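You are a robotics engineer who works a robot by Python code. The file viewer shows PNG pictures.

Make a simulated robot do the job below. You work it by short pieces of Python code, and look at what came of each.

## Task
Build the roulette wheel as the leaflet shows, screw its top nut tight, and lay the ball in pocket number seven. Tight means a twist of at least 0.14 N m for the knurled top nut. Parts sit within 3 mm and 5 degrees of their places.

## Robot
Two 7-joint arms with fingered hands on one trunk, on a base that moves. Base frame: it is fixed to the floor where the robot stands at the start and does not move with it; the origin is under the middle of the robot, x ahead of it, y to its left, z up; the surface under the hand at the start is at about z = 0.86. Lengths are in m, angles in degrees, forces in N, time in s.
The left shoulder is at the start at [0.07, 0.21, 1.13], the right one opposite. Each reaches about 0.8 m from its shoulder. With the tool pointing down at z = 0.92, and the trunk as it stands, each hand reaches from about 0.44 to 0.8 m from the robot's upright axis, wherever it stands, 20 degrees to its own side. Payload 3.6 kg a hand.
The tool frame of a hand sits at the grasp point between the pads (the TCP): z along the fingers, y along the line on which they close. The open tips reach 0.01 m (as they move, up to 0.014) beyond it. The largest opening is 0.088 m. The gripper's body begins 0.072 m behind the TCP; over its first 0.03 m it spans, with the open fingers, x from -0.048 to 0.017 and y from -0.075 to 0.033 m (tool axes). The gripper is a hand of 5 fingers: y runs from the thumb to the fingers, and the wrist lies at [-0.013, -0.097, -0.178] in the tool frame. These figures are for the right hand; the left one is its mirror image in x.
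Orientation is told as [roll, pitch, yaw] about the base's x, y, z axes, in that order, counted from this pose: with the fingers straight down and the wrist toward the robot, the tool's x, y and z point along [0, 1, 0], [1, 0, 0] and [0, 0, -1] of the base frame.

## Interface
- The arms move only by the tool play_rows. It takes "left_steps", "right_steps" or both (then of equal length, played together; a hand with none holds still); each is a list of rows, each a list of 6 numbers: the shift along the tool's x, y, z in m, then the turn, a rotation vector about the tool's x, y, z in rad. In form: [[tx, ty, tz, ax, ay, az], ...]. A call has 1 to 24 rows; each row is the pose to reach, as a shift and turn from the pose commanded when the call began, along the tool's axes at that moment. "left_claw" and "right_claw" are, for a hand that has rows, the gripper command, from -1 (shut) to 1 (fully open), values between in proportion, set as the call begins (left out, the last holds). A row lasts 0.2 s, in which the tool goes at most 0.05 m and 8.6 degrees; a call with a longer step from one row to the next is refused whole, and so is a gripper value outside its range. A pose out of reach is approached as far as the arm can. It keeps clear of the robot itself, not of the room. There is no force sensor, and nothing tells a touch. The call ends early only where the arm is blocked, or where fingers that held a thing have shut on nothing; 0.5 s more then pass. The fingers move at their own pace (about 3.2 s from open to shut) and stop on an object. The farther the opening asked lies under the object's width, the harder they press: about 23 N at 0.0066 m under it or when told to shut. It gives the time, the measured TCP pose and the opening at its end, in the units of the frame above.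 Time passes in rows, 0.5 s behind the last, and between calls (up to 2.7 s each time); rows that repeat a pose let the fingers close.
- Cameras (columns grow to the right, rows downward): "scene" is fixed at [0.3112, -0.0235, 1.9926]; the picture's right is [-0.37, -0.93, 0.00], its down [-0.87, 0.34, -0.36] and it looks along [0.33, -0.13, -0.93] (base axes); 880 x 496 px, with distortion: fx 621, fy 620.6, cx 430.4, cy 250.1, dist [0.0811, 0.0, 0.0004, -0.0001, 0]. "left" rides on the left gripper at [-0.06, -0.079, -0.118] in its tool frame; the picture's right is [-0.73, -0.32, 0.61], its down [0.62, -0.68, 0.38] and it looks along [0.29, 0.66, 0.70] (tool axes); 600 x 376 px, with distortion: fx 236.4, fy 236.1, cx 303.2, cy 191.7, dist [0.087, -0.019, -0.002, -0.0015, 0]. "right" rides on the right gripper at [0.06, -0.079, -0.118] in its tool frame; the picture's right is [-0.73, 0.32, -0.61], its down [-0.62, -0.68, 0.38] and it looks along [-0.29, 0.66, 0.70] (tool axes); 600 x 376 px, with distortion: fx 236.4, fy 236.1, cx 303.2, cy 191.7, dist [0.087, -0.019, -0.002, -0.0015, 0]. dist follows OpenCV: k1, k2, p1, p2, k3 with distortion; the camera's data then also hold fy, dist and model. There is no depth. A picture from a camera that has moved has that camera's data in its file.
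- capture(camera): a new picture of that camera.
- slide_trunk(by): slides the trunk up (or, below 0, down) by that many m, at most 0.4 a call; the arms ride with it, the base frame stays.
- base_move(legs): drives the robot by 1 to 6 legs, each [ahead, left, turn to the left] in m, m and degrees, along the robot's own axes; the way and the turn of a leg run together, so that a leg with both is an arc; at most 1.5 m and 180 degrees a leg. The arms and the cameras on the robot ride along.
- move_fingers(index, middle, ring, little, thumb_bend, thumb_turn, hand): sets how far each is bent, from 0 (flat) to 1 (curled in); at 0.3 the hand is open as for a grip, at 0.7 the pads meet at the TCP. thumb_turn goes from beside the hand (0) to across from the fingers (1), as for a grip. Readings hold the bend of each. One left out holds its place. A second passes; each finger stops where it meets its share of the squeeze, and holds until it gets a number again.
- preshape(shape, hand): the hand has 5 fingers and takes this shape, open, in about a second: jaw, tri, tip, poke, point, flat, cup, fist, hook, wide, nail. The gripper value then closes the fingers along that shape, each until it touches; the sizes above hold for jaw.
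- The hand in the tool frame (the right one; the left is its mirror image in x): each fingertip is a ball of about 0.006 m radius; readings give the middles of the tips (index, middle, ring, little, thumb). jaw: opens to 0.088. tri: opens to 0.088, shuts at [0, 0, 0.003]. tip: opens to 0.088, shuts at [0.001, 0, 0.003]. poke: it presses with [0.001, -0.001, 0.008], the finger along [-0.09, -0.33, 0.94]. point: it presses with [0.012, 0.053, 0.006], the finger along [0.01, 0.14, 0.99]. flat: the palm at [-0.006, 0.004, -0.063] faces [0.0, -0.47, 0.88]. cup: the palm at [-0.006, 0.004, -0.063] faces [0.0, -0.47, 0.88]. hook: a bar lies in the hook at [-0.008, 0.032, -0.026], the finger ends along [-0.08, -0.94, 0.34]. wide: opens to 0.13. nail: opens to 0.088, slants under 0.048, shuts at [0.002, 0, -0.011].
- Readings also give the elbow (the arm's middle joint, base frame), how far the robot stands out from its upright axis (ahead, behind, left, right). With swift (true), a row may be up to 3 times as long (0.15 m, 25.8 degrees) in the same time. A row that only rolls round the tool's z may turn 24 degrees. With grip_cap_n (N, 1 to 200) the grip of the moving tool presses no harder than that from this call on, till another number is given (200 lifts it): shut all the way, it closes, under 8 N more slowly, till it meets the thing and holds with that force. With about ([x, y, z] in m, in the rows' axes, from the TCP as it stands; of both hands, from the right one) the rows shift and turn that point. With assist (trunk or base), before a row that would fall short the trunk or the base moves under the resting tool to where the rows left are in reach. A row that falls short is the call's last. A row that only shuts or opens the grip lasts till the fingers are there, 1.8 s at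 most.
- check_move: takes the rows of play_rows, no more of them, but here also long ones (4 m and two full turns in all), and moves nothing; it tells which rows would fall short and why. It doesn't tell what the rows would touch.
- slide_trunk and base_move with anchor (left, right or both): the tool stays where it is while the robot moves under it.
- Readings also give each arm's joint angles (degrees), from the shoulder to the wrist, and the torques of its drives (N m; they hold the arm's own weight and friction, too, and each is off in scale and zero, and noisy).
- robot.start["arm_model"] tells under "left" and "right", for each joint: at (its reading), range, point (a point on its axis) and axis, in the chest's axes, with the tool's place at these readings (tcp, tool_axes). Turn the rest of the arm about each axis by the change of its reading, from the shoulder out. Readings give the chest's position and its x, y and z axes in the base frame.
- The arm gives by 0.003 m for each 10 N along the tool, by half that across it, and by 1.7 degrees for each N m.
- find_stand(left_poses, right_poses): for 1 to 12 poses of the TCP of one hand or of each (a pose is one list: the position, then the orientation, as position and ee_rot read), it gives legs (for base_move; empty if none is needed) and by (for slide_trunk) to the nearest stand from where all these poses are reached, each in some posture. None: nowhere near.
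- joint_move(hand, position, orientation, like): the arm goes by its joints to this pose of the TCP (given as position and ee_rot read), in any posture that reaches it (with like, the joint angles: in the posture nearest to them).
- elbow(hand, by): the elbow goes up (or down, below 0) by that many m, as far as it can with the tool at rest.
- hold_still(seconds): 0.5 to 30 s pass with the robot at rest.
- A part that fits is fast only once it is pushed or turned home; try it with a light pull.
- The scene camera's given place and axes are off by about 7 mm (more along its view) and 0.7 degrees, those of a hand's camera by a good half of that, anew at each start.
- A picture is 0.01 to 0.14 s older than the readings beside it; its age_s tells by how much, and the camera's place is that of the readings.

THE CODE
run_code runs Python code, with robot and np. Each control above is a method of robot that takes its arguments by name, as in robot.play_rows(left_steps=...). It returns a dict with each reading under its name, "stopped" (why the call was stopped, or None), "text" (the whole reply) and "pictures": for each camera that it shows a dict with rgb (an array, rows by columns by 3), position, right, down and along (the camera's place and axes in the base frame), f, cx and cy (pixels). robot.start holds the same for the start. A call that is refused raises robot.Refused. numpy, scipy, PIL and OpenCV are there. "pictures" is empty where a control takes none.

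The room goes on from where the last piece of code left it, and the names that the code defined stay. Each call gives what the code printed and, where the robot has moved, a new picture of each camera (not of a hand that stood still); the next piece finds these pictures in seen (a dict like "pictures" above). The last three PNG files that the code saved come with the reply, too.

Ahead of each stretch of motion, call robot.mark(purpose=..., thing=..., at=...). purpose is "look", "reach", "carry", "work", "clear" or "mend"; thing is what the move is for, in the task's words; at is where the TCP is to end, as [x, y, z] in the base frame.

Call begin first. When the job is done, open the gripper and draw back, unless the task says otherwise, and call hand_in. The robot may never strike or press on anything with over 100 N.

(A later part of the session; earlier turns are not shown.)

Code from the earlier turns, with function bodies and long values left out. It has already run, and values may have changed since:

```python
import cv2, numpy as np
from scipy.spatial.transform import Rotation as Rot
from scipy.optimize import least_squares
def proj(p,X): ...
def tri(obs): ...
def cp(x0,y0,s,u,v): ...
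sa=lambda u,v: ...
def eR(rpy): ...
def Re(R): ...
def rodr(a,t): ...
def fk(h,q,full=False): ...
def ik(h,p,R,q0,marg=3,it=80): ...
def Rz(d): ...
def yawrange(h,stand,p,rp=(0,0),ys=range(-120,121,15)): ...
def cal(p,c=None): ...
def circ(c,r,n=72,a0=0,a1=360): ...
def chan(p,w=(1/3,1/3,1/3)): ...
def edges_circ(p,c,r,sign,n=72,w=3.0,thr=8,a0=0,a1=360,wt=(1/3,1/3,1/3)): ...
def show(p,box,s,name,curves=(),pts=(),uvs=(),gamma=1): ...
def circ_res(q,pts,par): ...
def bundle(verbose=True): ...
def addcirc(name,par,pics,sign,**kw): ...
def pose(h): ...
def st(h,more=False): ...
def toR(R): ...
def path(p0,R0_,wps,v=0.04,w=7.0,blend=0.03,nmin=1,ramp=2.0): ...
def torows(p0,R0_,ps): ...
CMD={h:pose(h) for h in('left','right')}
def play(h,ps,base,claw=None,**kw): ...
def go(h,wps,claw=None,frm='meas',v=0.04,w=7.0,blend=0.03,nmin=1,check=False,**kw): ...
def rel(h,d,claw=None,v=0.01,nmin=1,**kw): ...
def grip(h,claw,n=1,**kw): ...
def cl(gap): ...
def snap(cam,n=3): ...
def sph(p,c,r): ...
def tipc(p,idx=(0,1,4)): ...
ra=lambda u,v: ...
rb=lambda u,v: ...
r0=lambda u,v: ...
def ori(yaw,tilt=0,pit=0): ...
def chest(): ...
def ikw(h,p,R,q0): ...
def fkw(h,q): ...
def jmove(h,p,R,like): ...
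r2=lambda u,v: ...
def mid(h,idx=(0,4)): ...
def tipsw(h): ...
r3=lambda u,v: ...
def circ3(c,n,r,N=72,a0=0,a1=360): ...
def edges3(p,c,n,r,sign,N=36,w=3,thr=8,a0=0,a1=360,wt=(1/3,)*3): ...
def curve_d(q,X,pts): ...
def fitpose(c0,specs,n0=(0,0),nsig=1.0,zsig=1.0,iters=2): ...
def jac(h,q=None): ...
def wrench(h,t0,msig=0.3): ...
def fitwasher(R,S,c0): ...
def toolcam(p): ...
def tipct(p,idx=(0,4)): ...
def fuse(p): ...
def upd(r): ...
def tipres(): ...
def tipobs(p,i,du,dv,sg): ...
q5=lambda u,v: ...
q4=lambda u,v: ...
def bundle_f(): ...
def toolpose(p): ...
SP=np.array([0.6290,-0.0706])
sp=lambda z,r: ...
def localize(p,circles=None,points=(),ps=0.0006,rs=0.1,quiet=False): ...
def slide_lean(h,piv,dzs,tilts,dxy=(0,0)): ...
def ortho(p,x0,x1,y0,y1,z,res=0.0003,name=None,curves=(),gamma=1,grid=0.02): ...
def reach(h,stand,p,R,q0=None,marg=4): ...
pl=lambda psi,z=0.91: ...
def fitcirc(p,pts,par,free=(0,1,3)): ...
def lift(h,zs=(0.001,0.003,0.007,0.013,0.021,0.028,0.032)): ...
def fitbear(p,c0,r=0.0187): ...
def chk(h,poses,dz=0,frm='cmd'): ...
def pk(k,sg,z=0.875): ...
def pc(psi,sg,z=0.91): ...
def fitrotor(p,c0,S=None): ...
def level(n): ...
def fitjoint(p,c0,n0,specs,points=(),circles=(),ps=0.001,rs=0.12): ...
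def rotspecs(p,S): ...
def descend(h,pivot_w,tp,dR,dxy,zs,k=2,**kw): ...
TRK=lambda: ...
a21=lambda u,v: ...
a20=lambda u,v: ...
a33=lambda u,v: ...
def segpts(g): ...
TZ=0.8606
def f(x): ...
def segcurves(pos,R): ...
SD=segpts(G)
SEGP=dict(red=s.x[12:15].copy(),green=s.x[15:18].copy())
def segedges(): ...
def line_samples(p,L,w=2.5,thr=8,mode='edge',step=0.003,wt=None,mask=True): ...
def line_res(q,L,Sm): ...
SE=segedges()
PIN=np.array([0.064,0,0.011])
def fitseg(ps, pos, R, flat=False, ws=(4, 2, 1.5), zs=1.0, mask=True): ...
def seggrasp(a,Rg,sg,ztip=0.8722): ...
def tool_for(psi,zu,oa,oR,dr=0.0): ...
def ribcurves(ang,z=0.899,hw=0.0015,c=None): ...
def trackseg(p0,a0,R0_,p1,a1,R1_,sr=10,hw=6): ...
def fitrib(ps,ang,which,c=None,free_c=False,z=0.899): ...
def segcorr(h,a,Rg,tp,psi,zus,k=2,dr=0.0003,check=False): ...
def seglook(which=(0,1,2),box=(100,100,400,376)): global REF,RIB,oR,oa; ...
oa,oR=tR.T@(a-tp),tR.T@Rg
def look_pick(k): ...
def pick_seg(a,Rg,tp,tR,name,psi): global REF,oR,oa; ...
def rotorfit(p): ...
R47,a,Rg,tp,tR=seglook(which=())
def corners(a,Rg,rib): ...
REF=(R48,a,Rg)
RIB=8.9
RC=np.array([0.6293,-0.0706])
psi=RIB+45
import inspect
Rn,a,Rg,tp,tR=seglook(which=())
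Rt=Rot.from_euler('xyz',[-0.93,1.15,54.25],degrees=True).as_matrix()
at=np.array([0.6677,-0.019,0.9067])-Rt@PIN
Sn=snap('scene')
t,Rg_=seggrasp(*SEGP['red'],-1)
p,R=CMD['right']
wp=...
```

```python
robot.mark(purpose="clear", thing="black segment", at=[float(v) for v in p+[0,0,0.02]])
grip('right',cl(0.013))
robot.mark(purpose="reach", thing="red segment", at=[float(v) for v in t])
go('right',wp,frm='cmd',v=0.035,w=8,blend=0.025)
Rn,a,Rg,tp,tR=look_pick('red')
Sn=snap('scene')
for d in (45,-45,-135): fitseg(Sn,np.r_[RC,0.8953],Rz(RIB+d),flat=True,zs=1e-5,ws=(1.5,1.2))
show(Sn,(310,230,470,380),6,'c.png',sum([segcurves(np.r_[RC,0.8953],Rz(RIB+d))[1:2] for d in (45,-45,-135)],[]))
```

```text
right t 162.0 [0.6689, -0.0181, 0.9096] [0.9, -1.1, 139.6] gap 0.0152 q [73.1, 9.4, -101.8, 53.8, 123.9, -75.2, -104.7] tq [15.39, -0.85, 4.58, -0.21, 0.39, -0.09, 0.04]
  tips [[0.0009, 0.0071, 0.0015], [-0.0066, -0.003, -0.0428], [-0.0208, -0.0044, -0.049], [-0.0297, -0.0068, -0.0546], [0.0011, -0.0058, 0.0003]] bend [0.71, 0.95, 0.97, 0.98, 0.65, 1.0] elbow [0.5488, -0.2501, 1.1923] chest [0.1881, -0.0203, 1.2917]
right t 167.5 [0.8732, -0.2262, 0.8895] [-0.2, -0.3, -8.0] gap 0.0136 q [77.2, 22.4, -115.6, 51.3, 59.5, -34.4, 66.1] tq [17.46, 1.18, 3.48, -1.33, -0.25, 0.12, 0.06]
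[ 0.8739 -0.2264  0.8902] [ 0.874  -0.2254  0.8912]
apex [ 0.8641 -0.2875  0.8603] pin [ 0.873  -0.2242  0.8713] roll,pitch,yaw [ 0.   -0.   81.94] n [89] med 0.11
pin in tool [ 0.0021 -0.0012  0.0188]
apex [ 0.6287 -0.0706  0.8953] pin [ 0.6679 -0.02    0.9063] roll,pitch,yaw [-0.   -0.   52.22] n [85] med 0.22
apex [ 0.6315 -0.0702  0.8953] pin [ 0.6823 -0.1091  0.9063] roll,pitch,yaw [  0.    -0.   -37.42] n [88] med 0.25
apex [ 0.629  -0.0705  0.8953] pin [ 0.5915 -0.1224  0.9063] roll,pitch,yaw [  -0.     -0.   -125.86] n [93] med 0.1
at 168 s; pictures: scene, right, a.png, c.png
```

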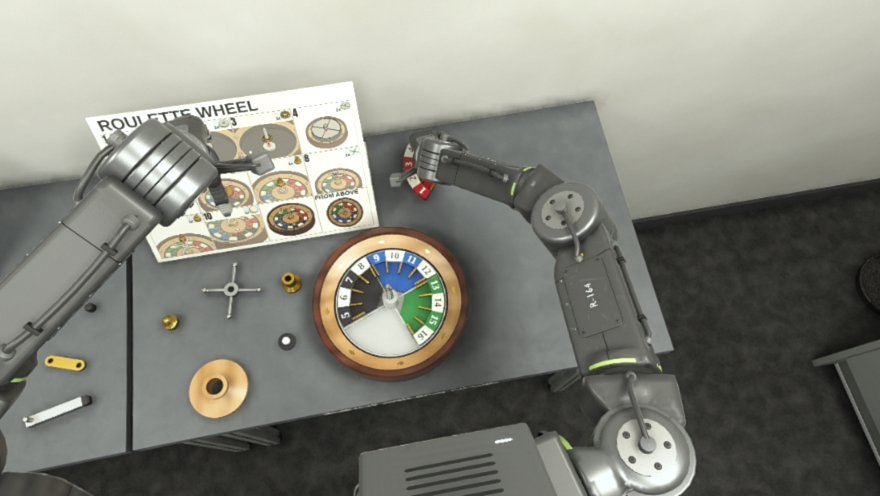

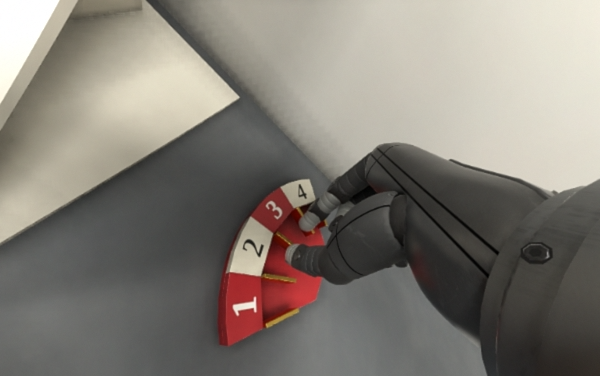

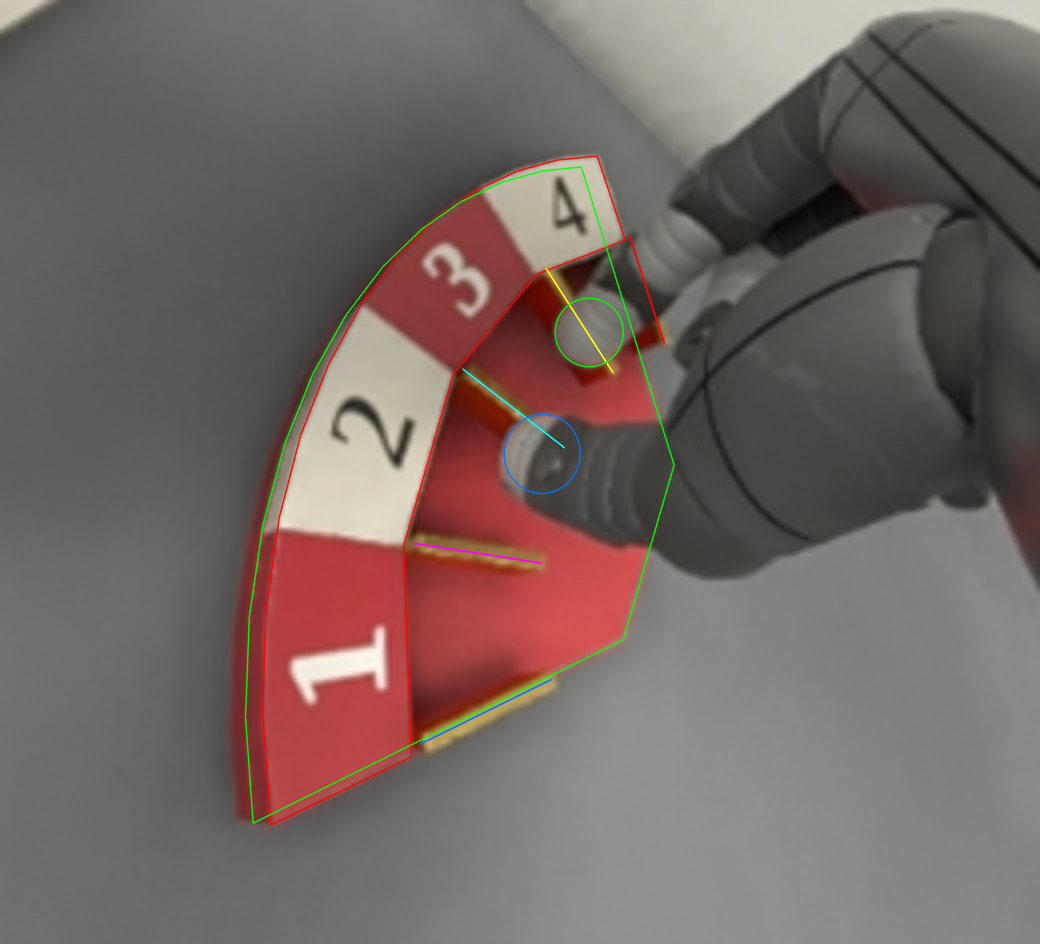

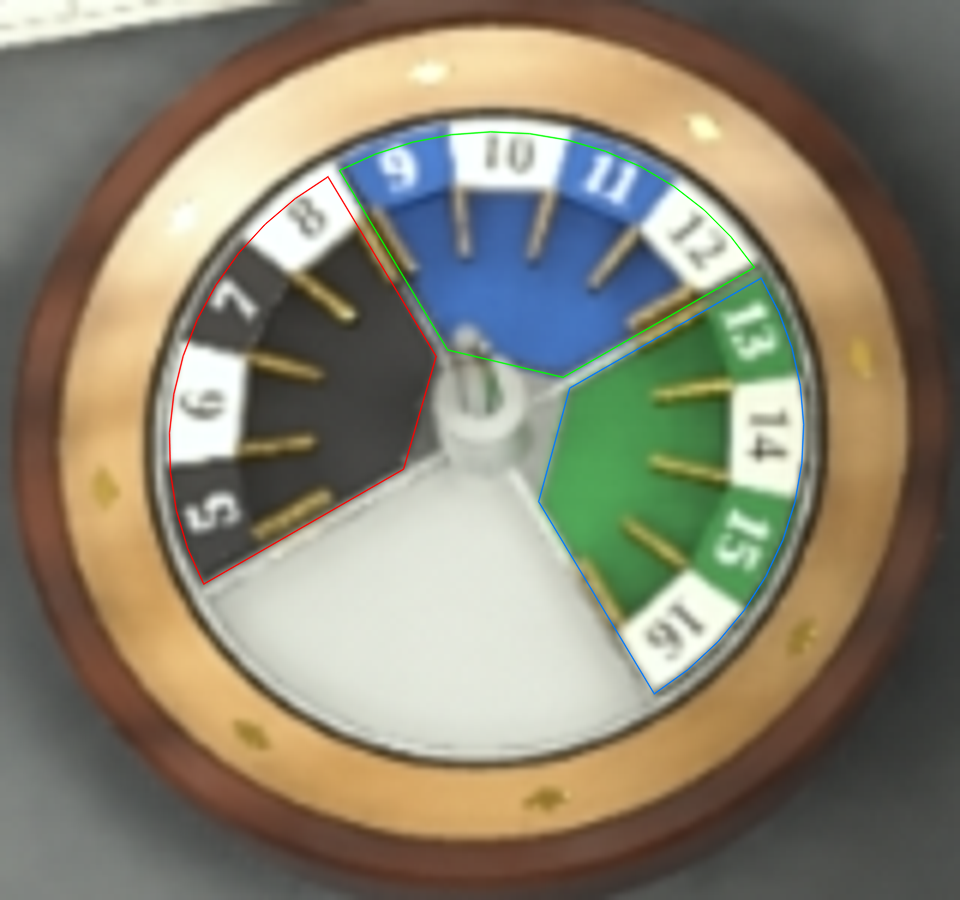

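```python
Rk=REF[0]
ab,Rb_=fitseg([Rk,Sn],np.r_[RC,0.8953]+[0.001,-0.0005,0],Rz(RIB-45),ws=(3,2,1.5,1.2))
corners(ab,Rb_,RIB)
ag,Rgn=fitseg([Rk,Sn],np.r_[RC,0.8953],Rz(RIB-135),ws=(3,2,1.5,1.2))
corners(ag,Rgn,RIB)
show(Rk,(0,20,330,376),3,'a.png',segcurves(ab,Rb_)+segcurves(ag,Rgn))
show(Sn,(350,235,450,310),10,'c.png',segcurves(ab,Rb_))
print(SD)
```

```text
apex [ 0.6306 -0.071   0.8955] pin [ 0.6815 -0.1089  0.9089] roll,pitch,yaw [ -1.67  -2.2  -36.98] n [48, 104] med 0.29
c0 [28.8 -3.   0.8] 29.0 | c4 [  2.7 -28.2   1.8] 28.4 | o0 [96.6 -4.1  1.2] 96.7 | o1 [ 88.9 -38.2   2.8] 96.8 | o2 [ 67.6 -69.1   4.2] 96.6 | o3 [ 36.  -89.3   4.9] 96.3 | o4 [  1.7 -95.9   5.1] 95.9 | 
apex [ 0.6289 -0.07    0.8961] pin [ 0.5911 -0.1217  0.9067] roll,pitch,yaw [  -0.19    0.33 -126.17] n [74, 92] med 0.11
c0 [ -2.3 -27.    0.9] 27.1 | c4 [-28.   -1.3   1. ] 28.1 | o0 [ -2.5 -94.8   0.4] 94.8 | o1 [-36.7 -87.6   0.4] 95.0 | o2 [-67.9 -66.8   0.5] 95.3 | o3 [-88.7 -35.5   0.7] 95.5 | o4 [-95.8  -1.2   0.9] 95.8 | 
{'o0': array([0.0689, 0.0661, 0.0111]), 'i0': array([0.0544, 0.0521, 0.0111]), 'fi0': array([0.0384, 0.034 , 0.0142]), 'fo0': array([0.0555, 0.051 , 0.0142]), 'fb0': array([0.0377, 0.0348, 0.0053]), 'o1': array([0.0881, 0.0368, 0.0111]), 'i1': array([0.0695, 0.029 , 0.0111]), 'fi1': array([0.0473, 0.0198, 0.0142]), 'fo1': array([0.0695, 0.029 , 0.0142]), 'fb1': array([0.047 , 0.0207, 0.0053]), 'o2': array([0.0955, 0.    , 0.0111]), 'i2': array([0.0753, 0.    , 0.0111]), 'fi2': array([0.0513, 0.    , 0.0142]), 'fo2': array([0.0753, 0.    , 0.0142]), 'fb2': array([0.0513, 0.001 , 0.0053]), 'o3': array([ 0.0881, -0.0368,  0.0111]), 'i3': array([ 0.0695, -0.029 ,  0.0111]), 'fi3': array([ 0.0473, -0.0198,  0.0142]), 'fo3': array([ 0.0695, -0.029 ,  0.0142]), 'fb3': array([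 0.0477, -0.0189,  0.0053]), 'o4': array([ 0.0689, -0.0661,  0.0111]), 'i4': array([ 0.0544, -0.0521,  0.0111]), 'fi4': array([ 0.0384, -0.034 ,  0.0142]), 'fo4': array([ 0.0555, -0.051 ,  0.0142]), 'fb4': array([ 0.0391, -0.0333,  0.0053]), 'c0': array([0.021 , 0.0182, 0.0053]), 'c4': array([ 0.021 , -0.0182,  0.0053])}
at 168 s; pictures: a.png, c.png
```

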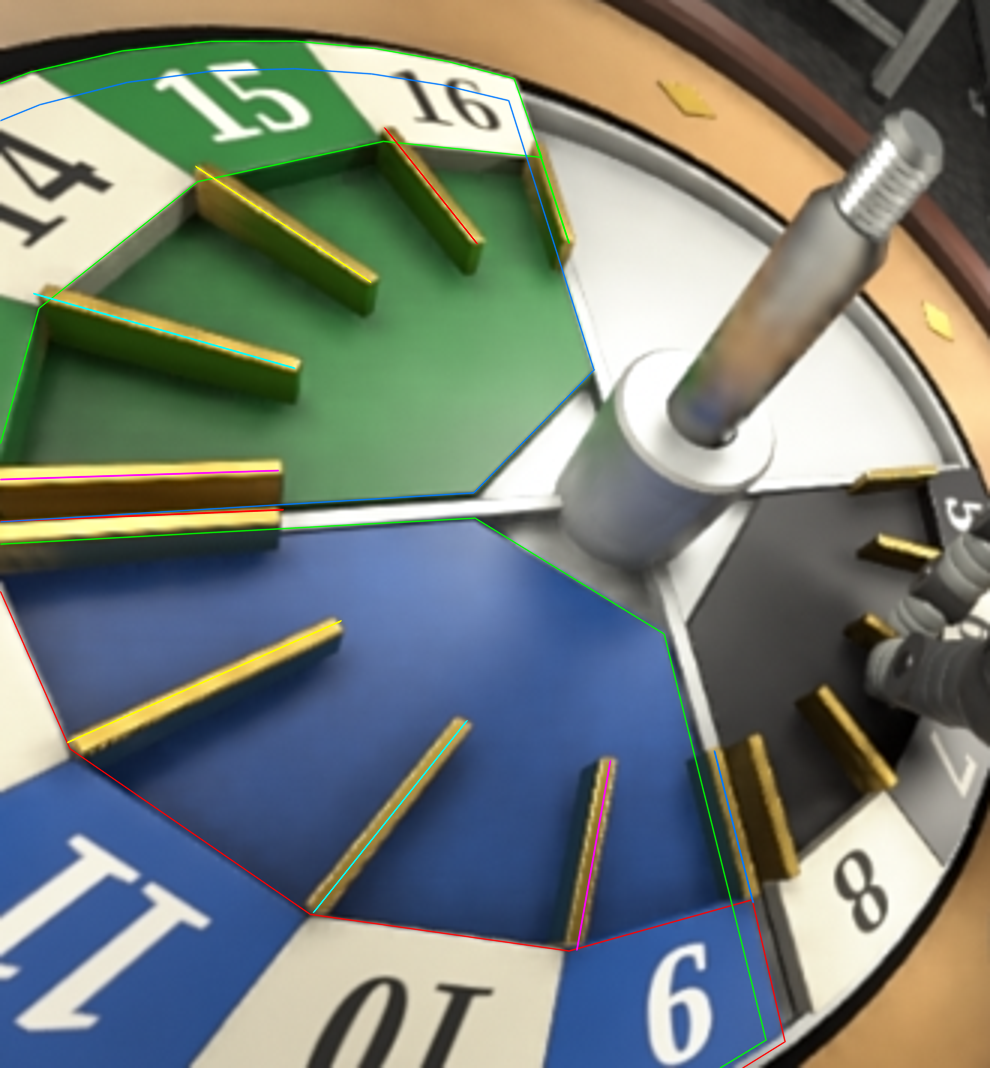

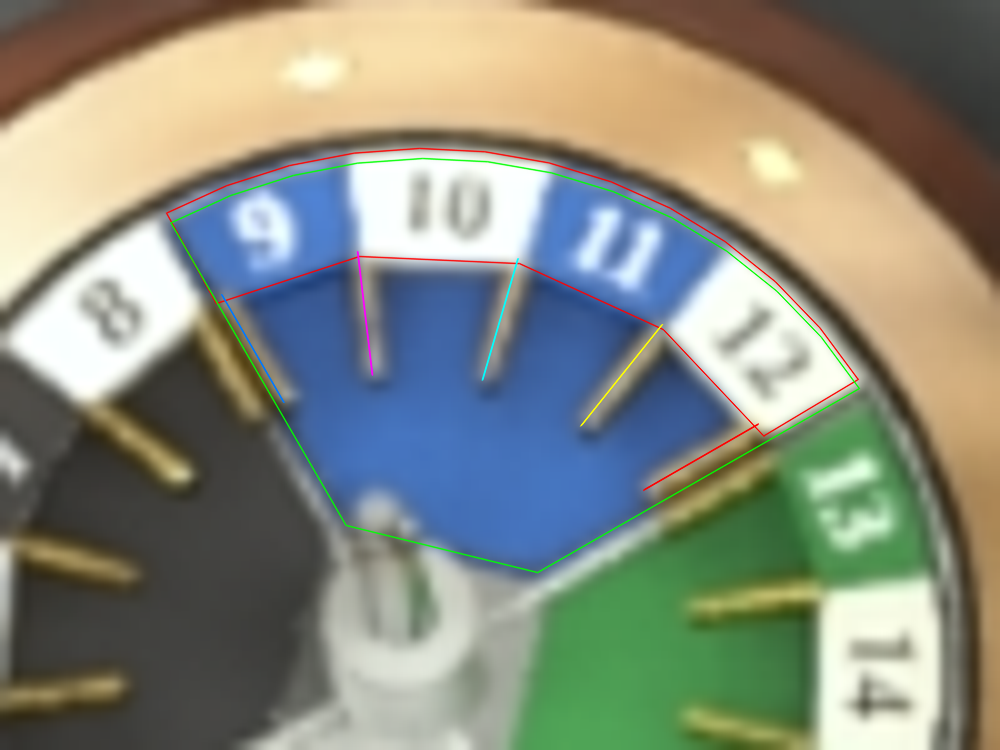

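```python
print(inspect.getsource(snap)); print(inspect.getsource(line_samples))
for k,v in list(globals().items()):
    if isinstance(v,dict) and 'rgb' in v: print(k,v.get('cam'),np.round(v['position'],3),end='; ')
print(); print(len(SE)); print(np.round(np.array(SE)*1000,1).reshape(-1,6))
```

```text
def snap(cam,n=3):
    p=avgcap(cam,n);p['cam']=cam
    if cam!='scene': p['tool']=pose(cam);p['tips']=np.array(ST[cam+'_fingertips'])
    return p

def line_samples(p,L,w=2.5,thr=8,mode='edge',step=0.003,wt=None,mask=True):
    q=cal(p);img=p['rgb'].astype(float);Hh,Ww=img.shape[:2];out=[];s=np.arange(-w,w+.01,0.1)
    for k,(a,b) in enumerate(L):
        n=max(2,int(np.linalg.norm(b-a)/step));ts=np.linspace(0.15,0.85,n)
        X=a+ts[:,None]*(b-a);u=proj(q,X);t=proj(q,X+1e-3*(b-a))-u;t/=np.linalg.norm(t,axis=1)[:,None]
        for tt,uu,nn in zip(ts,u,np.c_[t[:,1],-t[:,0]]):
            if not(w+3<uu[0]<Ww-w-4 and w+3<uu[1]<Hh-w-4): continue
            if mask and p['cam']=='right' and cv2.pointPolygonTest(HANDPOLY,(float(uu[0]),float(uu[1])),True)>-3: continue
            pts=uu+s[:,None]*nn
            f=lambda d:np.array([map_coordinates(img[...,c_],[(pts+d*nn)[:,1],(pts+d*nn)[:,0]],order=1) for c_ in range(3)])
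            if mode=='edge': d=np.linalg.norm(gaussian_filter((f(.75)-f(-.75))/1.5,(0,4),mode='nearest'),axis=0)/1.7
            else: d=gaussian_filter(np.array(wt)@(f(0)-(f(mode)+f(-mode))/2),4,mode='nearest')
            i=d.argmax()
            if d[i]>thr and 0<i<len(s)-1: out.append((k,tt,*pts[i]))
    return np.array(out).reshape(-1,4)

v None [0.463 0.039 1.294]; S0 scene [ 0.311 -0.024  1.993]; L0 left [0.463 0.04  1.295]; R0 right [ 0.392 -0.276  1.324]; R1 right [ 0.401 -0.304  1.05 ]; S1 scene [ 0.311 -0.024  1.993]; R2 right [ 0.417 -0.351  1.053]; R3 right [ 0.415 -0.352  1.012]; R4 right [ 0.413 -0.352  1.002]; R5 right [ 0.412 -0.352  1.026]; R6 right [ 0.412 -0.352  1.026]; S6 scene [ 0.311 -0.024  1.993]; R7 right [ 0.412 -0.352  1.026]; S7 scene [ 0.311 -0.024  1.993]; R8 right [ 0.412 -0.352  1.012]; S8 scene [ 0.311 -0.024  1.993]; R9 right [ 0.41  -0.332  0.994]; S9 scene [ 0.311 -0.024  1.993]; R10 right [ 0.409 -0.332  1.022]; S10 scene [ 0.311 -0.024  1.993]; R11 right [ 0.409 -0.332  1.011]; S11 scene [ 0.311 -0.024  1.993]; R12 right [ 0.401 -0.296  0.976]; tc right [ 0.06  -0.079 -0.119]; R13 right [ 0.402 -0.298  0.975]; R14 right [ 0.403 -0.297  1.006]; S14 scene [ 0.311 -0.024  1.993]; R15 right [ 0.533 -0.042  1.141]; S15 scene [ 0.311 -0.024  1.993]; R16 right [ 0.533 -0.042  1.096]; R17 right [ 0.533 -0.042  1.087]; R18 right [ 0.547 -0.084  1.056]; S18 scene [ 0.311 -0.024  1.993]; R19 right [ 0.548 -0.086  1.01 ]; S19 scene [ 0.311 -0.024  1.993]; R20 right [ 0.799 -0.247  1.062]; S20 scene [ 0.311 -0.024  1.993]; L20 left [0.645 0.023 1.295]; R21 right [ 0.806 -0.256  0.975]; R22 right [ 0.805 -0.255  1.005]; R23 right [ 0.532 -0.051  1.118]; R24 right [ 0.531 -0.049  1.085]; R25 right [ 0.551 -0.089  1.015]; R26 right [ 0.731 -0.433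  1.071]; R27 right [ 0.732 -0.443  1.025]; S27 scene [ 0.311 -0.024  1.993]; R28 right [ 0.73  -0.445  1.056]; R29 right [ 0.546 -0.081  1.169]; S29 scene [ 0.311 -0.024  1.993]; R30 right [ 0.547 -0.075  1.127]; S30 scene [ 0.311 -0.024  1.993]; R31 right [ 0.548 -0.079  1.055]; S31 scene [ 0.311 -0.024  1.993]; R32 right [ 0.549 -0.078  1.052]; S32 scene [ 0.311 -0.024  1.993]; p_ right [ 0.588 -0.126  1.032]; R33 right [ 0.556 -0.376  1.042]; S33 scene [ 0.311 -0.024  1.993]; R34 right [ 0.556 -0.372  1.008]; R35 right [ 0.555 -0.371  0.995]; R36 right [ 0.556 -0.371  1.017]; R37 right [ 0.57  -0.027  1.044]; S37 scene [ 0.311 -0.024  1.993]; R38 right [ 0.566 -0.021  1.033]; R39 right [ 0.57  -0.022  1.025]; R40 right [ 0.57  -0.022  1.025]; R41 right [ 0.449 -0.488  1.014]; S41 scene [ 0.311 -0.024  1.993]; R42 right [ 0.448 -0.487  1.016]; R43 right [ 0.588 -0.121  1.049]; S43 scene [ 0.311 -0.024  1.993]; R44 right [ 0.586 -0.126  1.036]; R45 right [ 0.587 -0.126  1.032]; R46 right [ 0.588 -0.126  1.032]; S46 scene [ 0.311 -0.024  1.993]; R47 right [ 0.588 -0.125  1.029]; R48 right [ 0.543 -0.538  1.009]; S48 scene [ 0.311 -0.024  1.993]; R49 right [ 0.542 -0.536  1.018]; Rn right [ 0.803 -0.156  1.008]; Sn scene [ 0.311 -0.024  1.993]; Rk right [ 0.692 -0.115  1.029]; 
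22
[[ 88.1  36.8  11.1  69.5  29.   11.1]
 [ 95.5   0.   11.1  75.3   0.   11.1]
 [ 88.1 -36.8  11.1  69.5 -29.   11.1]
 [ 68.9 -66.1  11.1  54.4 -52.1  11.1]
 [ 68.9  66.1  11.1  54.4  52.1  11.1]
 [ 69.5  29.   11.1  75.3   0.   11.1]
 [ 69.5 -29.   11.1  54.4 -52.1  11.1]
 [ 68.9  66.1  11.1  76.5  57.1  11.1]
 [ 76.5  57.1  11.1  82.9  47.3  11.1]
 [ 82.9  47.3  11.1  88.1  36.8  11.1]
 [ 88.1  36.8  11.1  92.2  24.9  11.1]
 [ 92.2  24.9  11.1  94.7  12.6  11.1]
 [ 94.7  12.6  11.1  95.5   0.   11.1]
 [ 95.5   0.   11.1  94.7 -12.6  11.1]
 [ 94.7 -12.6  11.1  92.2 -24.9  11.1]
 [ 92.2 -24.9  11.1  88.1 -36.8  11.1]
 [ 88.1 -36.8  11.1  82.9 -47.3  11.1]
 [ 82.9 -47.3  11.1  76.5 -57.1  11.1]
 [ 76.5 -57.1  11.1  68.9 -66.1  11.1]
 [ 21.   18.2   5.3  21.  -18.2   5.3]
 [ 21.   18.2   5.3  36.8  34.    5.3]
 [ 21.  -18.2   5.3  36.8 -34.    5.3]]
at 168 s; pictures: none, as the robot has not moved
```

```python
show(R47,(0,0,600,376),2,'a.png')
cs=[circ(np.r_[RC,0.9004],0.0965),circ(np.r_[RC,0.9004],0.1),circ(np.r_[RC,0.895],0.0965)]
show(Rk,(160,20,340,190),6,'b.png',cs)
show(Rk,(180,260,340,376),7,'c.png',cs)
```

```text
at 168 s; pictures: a.png, b.png, c.png
```

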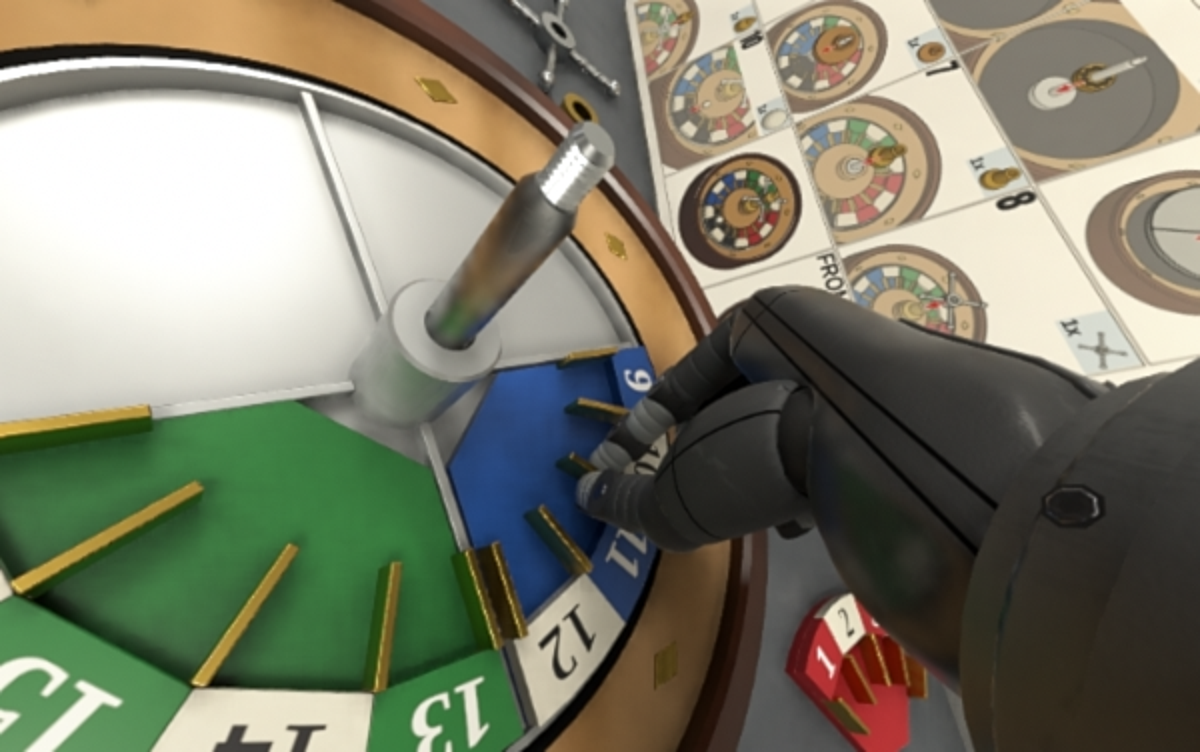

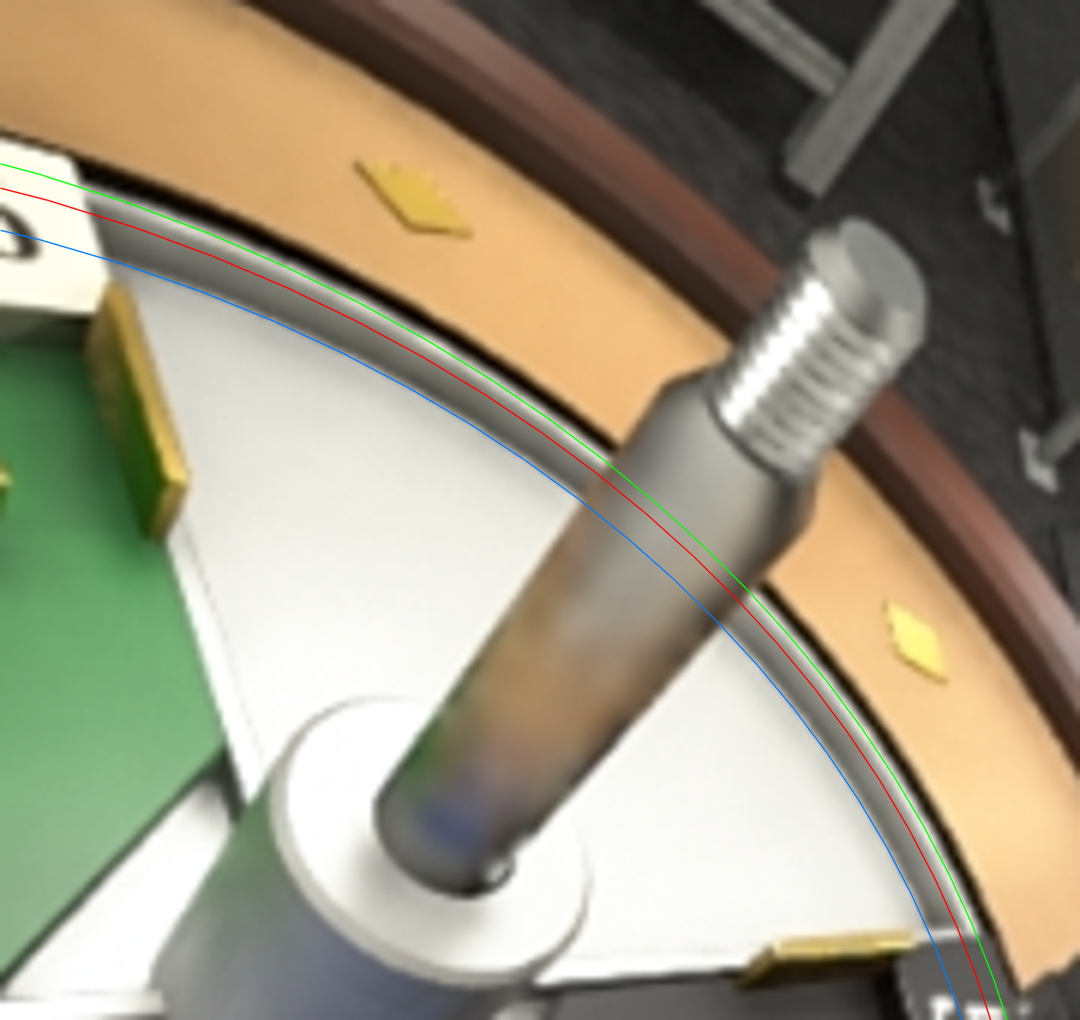

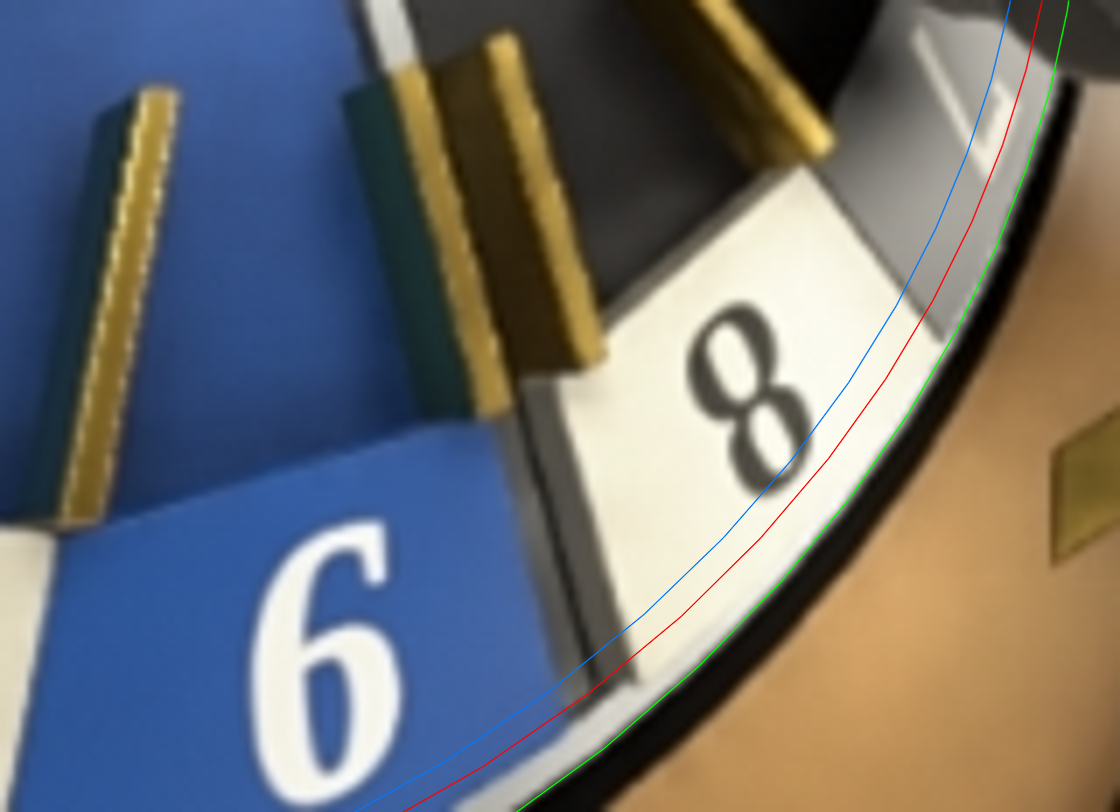

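```python
for st0 in ((ab,Rb_),(np.r_[RC,0.8953],Rz(RIB-45))):
    a1,R1_=fitseg([Rk],*st0,ws=(5,3,2,1.5,1.2));corners(a1,R1_,RIB)
a2,R2_=fitseg([Rk],np.r_[RC,0.8953]+[0.0005,-0.001,0],Rz(RIB-45),flat=True,zs=1e-5,ws=(5,3,2,1.5));corners(a2,R2_,RIB)
show(Rk,(0,160,290,376),4,'a.png',segcurves(a1,R1_))
show(Rk,(0,160,290,376),4,'b.png',segcurves(a2,R2_))
a3,R3_=fitseg([R47],np.r_[RC,0.8953],Rz(RIB-45),ws=(3,2,1.5,1.2));corners(a3,R3_,RIB)
show(R47,(200,160,360,376),5,'c.png',segcurves(a3,R3_)[:2]+cs[:2])
```

```text
apex [ 0.631  -0.0704  0.8955] pin [ 0.6816 -0.1089  0.909 ] roll,pitch,yaw [  1.63  -2.16 -36.95] n [48] med 0.15
c0 [29.3 -2.5  1.9] 29.5 | c4 [  3.3 -27.8   0.8] 28.0 | o0 [97.  -3.5  5. ] 97.1 | o1 [ 89.4 -37.6   4.9] 97.0 | o2 [ 68.2 -68.6   4.2] 96.7 | o3 [ 36.7 -88.9   2.8] 96.2 | o4 [  2.4 -95.6   1.3] 95.6 | 
apex [ 0.631  -0.0704  0.8956] pin [ 0.6816 -0.1089  0.9089] roll,pitch,yaw [  1.68  -2.1  -36.95] n [49] med 0.14
c0 [29.3 -2.5  1.9] 29.4 | c4 [  3.3 -27.8   0.8] 28.0 | o0 [97.  -3.5  5.1] 97.1 | o1 [ 89.4 -37.6   4.9] 97.0 | o2 [ 68.2 -68.6   4.1] 96.7 | o3 [ 36.7 -88.9   2.7] 96.2 | o4 [  2.4 -95.6   1.2] 95.6 | 
apex [ 0.6301 -0.0706  0.8953] pin [ 0.6815 -0.1089  0.9063] roll,pitch,yaw [ -0.     0.   -36.71] n [47] med 0.1
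c0 [28.5 -2.4  0.3] 28.6 | c4 [  2.5 -27.9   0.3] 28.0 | o0 [96.3 -3.2  0.3] 96.3 | o1 [ 88.8 -37.4   0.3] 96.3 | o2 [ 67.6 -68.4   0.3] 96.2 | o3 [ 36.2 -88.9   0.3] 95.9 | o4 [  1.8 -95.6   0.3] 95.7 | 
apex [ 0.6282 -0.0706  0.9012] pin [ 0.6794 -0.1095  0.91  ] roll,pitch,yaw [  0.9    2.01 -37.08] n [54] med 0.19
c0 [26.6 -2.2  5.8] 26.6 | c4 [  0.4 -27.5   5.2] 27.5 | o0 [94.3 -3.4  4.8] 94.4 | o1 [ 86.6 -37.5   3.7] 94.4 | o2 [ 65.2 -68.4   2.9] 94.5 | o3 [ 33.6 -88.7   2.6] 94.8 | o4 [ -0.8 -95.2   2.8] 95.2 |
at 168 s; pictures: a.png, b.png, c.png
```

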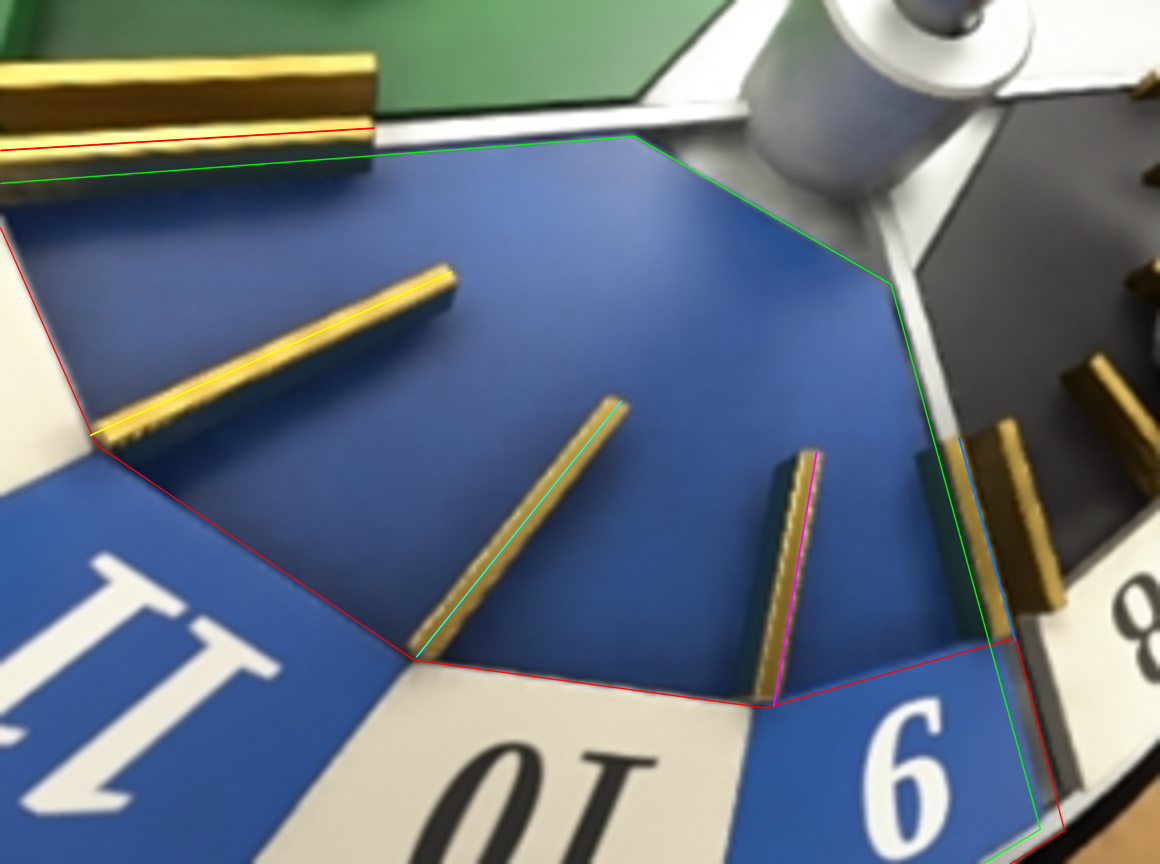

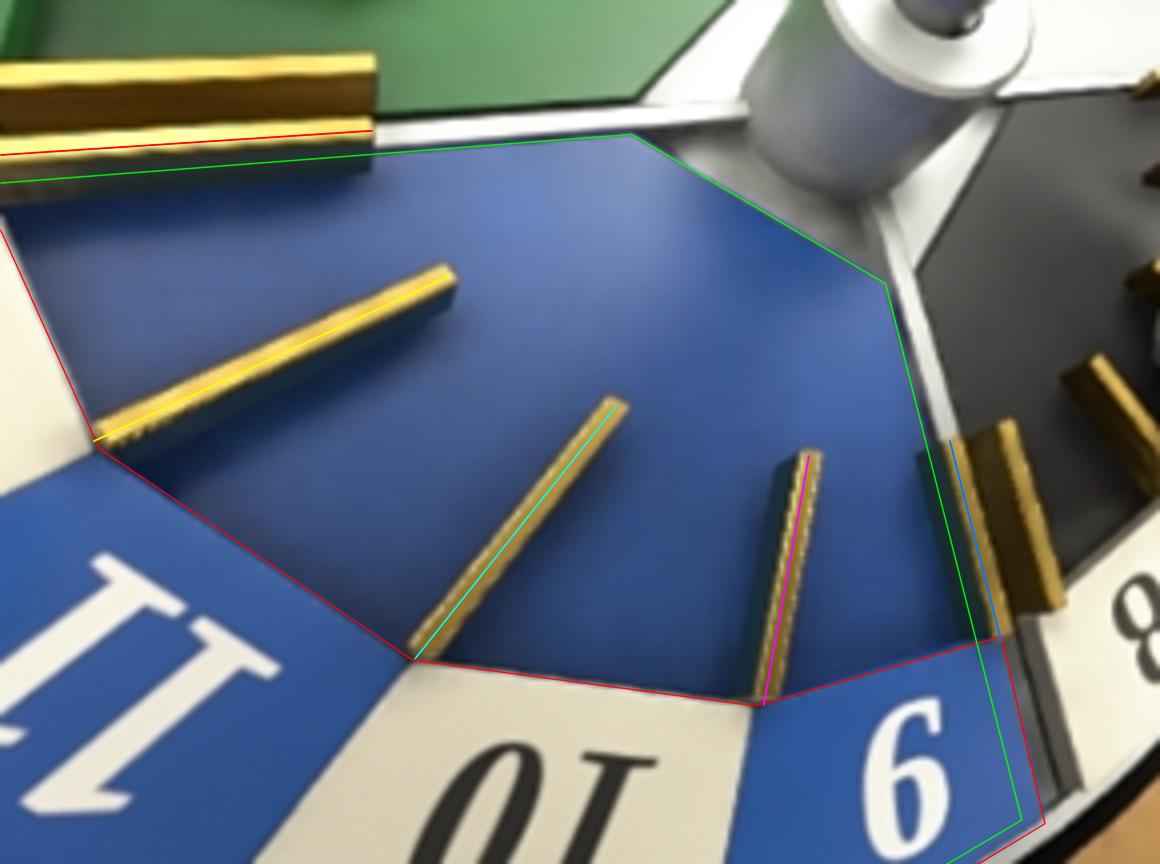

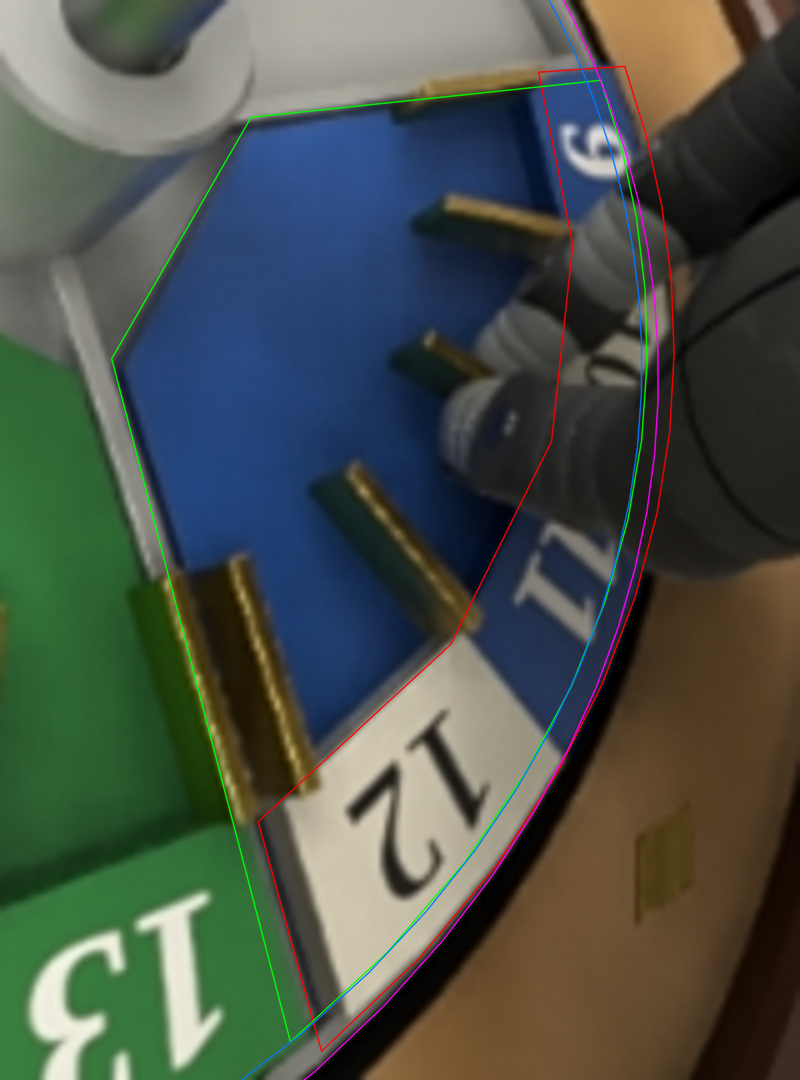

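```python
print(a,tp)
RIB=9.0;psi=RIB+135
REF=(Rn,a,Rg)
Rn,a,Rg,tp,tR=pick_seg(a+[0,0,0.0005],Rg,tp,tR,'red',psi)
th,Rs=tool_for(psi,0.914,oa,oR);print(th,Re(Rs))
```

```text
[ 0.8641 -0.2875  0.8603] [ 0.8739 -0.2264  0.8902]
right t 169.0 [0.8737, -0.2256, 0.8764] [-0.3, -0.3, -8.0] gap 0.0137 q [75.0, 21.0, -115.2, 48.0, 59.5, -32.9, 65.3] tq [15.61, 1.24, 3.31, -1.04, -0.23, 0.11, 0.04]
F [-1.1 -0.3  3.2] M [ 0.006  0.007 -0.013] res [ 1.3 -1.  -2.2 -0.5  0.8  0.1  0.1]
right t 171.0 [0.8737, -0.2253, 0.876] [-0.3, -0.3, -8.0] gap 0.0012 q [75.0, 21.0, -115.2, 48.0, 59.5, -33.0, 65.3] tq [16.04, 0.01, 3.82, -1.25, -0.2, 0.18, 0.08]
  tips [[0.0017, 0.0026, 0.0032], [-0.0078, -0.0016, -0.0488], [-0.0206, -0.0061, -0.0525], [-0.0297, -0.0074, -0.0579], [-0.0002, -0.0069, 0.0017]] bend [0.71, 1.0, 1.0, 1.0, 0.69, 1.0] elbow [0.5365, -0.3115, 1.2034] chest [0.1875, -0.0189, 1.2941]
track n 15 score 0.85 pin [ 0.8731 -0.2224  0.8716] [-0.27  0.12 83.65]
apex [ 0.866  -0.2859  0.8607] pin [ 0.873  -0.2223  0.8718] roll,pitch,yaw [ 0.08 -0.07 83.69] n [85] med 0.12
pin in tool [ 0.003  -0.0012  0.0043]
right t 172.6 [0.8732, -0.2258, 0.9003] [-0.3, -0.3, -8.0] gap 0.0017 q [79.6, 23.5, -117.4, 54.6, 59.5, -35.3, 68.1] tq [17.87, 1.05, 4.49, -1.06, -0.21, 0.13, 0.02]
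  tips [[0.0032, 0.0026, 0.0029], [-0.0078, -0.0016, -0.0488], [-0.0215, -0.0024, -0.0547], [-0.0309, -0.0049, -0.0602], [-0.0002, -0.0069, 0.0017]] bend [0.71, 1.0, 1.0, 1.0, 0.68, 1.0] elbow [0.5392, -0.3268, 1.2271] chest [0.1866, -0.019, 1.2912]
track n 15 score 0.25 pin [ 0.8708 -0.2235  0.8956] [ 3.48  1.97 90.77]
apex [ 0.8732 -0.2873  0.8877] pin [ 0.8712 -0.2229  0.8961] roll,pitch,yaw [ 3.42  2.24 92.42] n [45] med 0.16
pin in tool [ 0.0024 -0.0019  0.0042]
[ 0.5803 -0.0337  0.9292] [ 2.5543 -3.2793 43.5296]
at 173 s; pictures: scene, right, a.png
```

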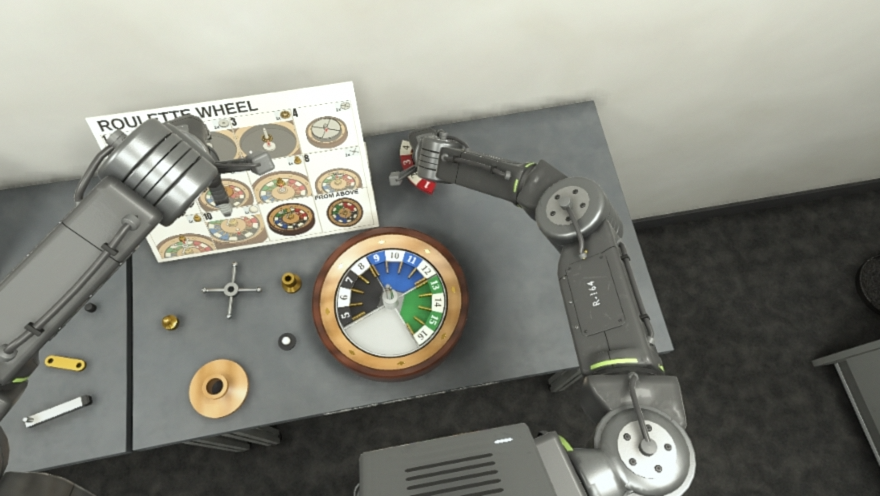

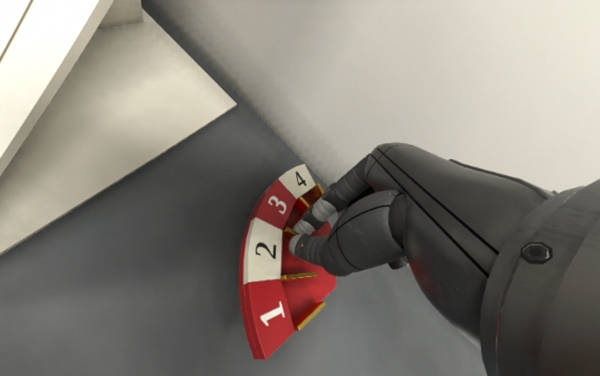

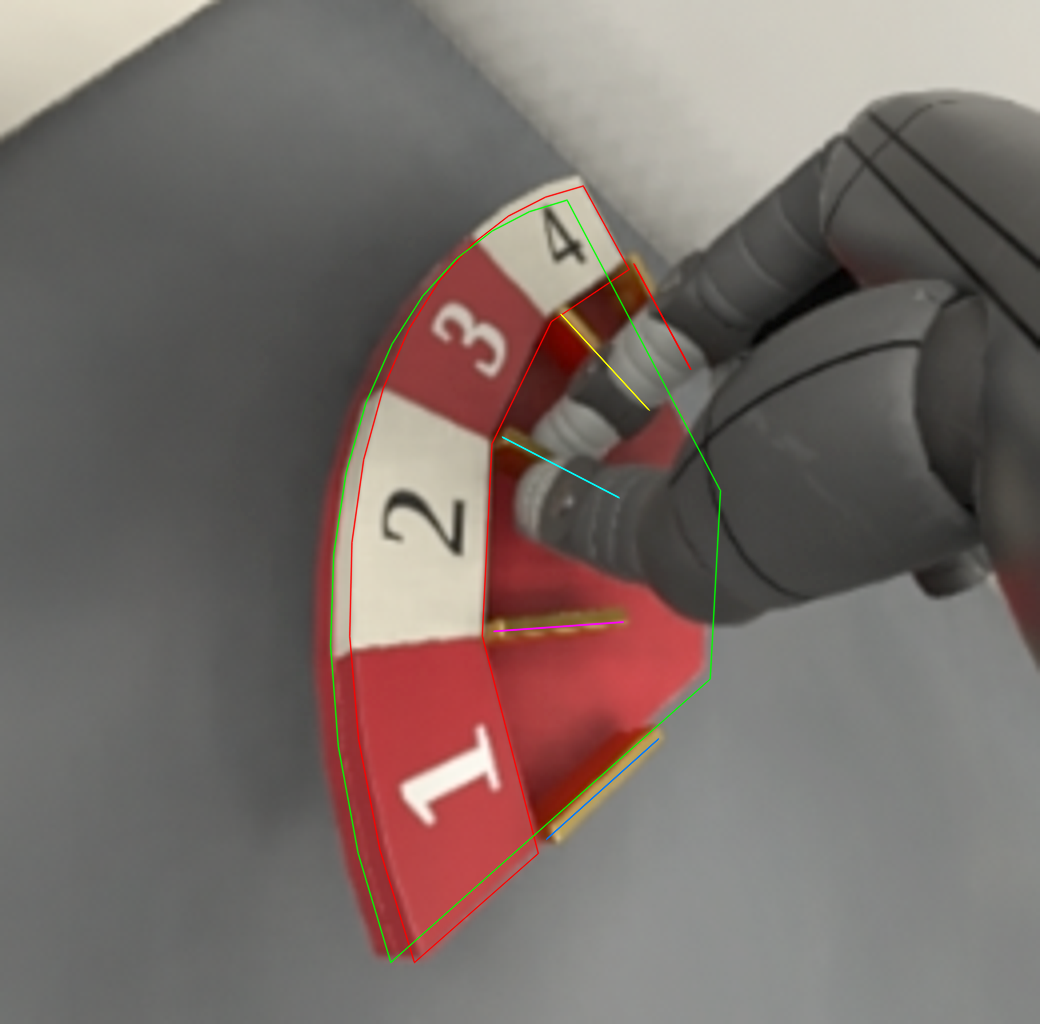

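```python
def pnpseg(p,obs,a,Rg):
    q=cal(p);X=np.array([SD[k] for k in obs]);U=np.array(list(obs.values()));c0=a+Rg@PIN
    def TT(x):
        Rn=Rot.from_rotvec(x[3:]).as_matrix()@Rg;return c0+x[:3]-Rn@PIN,Rn
    def f(x):
        a_,R_=TT(x);return (proj(q,X@R_.T+a_)-U).ravel()
    s=least_squares(f,np.zeros(6),x_scale=[.001]*3+[.02]*3);a_,R_=TT(s.x)
    print('pnp',a_,a_+R_@PIN,np.round(Rot.from_matrix(R_).as_euler('xyz',degrees=True),2),'rms',np.round(np.sqrt((s.fun**2).mean()),2));return a_,R_
C=lambda u,v:cp(160,120,4,u,v)
obs=dict(o4=C(580,177),o3=C(474,238),i3=C(545,315),o2=C(388,387),i2=C(492,438),o1=C(353,653),i1=C(485,637),o0=C(413,953),i0=C(535,847),c0=C(703,668))
a,Rg=pnpseg(Rn,obs,a,Rg)
a,Rg=fitseg(Rn,a,Rg,ws=(1.5,1.2))
oa,oR=tR.T@(a-tp),tR.T@Rg;REF=(Rn,a,Rg);print(tR.T@(a+Rg@PIN-tp))
show(Rn,(160,120,420,376),4,'a.png',segcurves(a,Rg),gamma=0.8)
th,Rs=tool_for(psi,0.914,oa,oR);print(th,Re(Rs))
print('spindle top in tool',Rs.T@(np.r_[SP,0.9922]-(th-[0,0,0.019])), 'hub top',Rs.T@(np.r_[SP,0.931]-(th-[0,0,0.019])))
```

```text
pnp [ 0.8763 -0.2873  0.8845] [ 0.8722 -0.2233  0.8947] [ 1.51  0.75 93.87] rms 0.64
apex [ 0.8759 -0.2865  0.8856] pin [ 0.8718 -0.2225  0.8957] roll,pitch,yaw [ 2.38  0.86 94.05] n [82] med 0.12
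[ 0.0029 -0.0014  0.0046]
[ 0.5801 -0.0344  0.9296] [ 1.0636 -2.4712 41.9028]
spindle top in tool [-0.0581  0.0157 -0.0821] hub top [-0.0592  0.0131 -0.0209]
at 173 s; pictures: a.png
```

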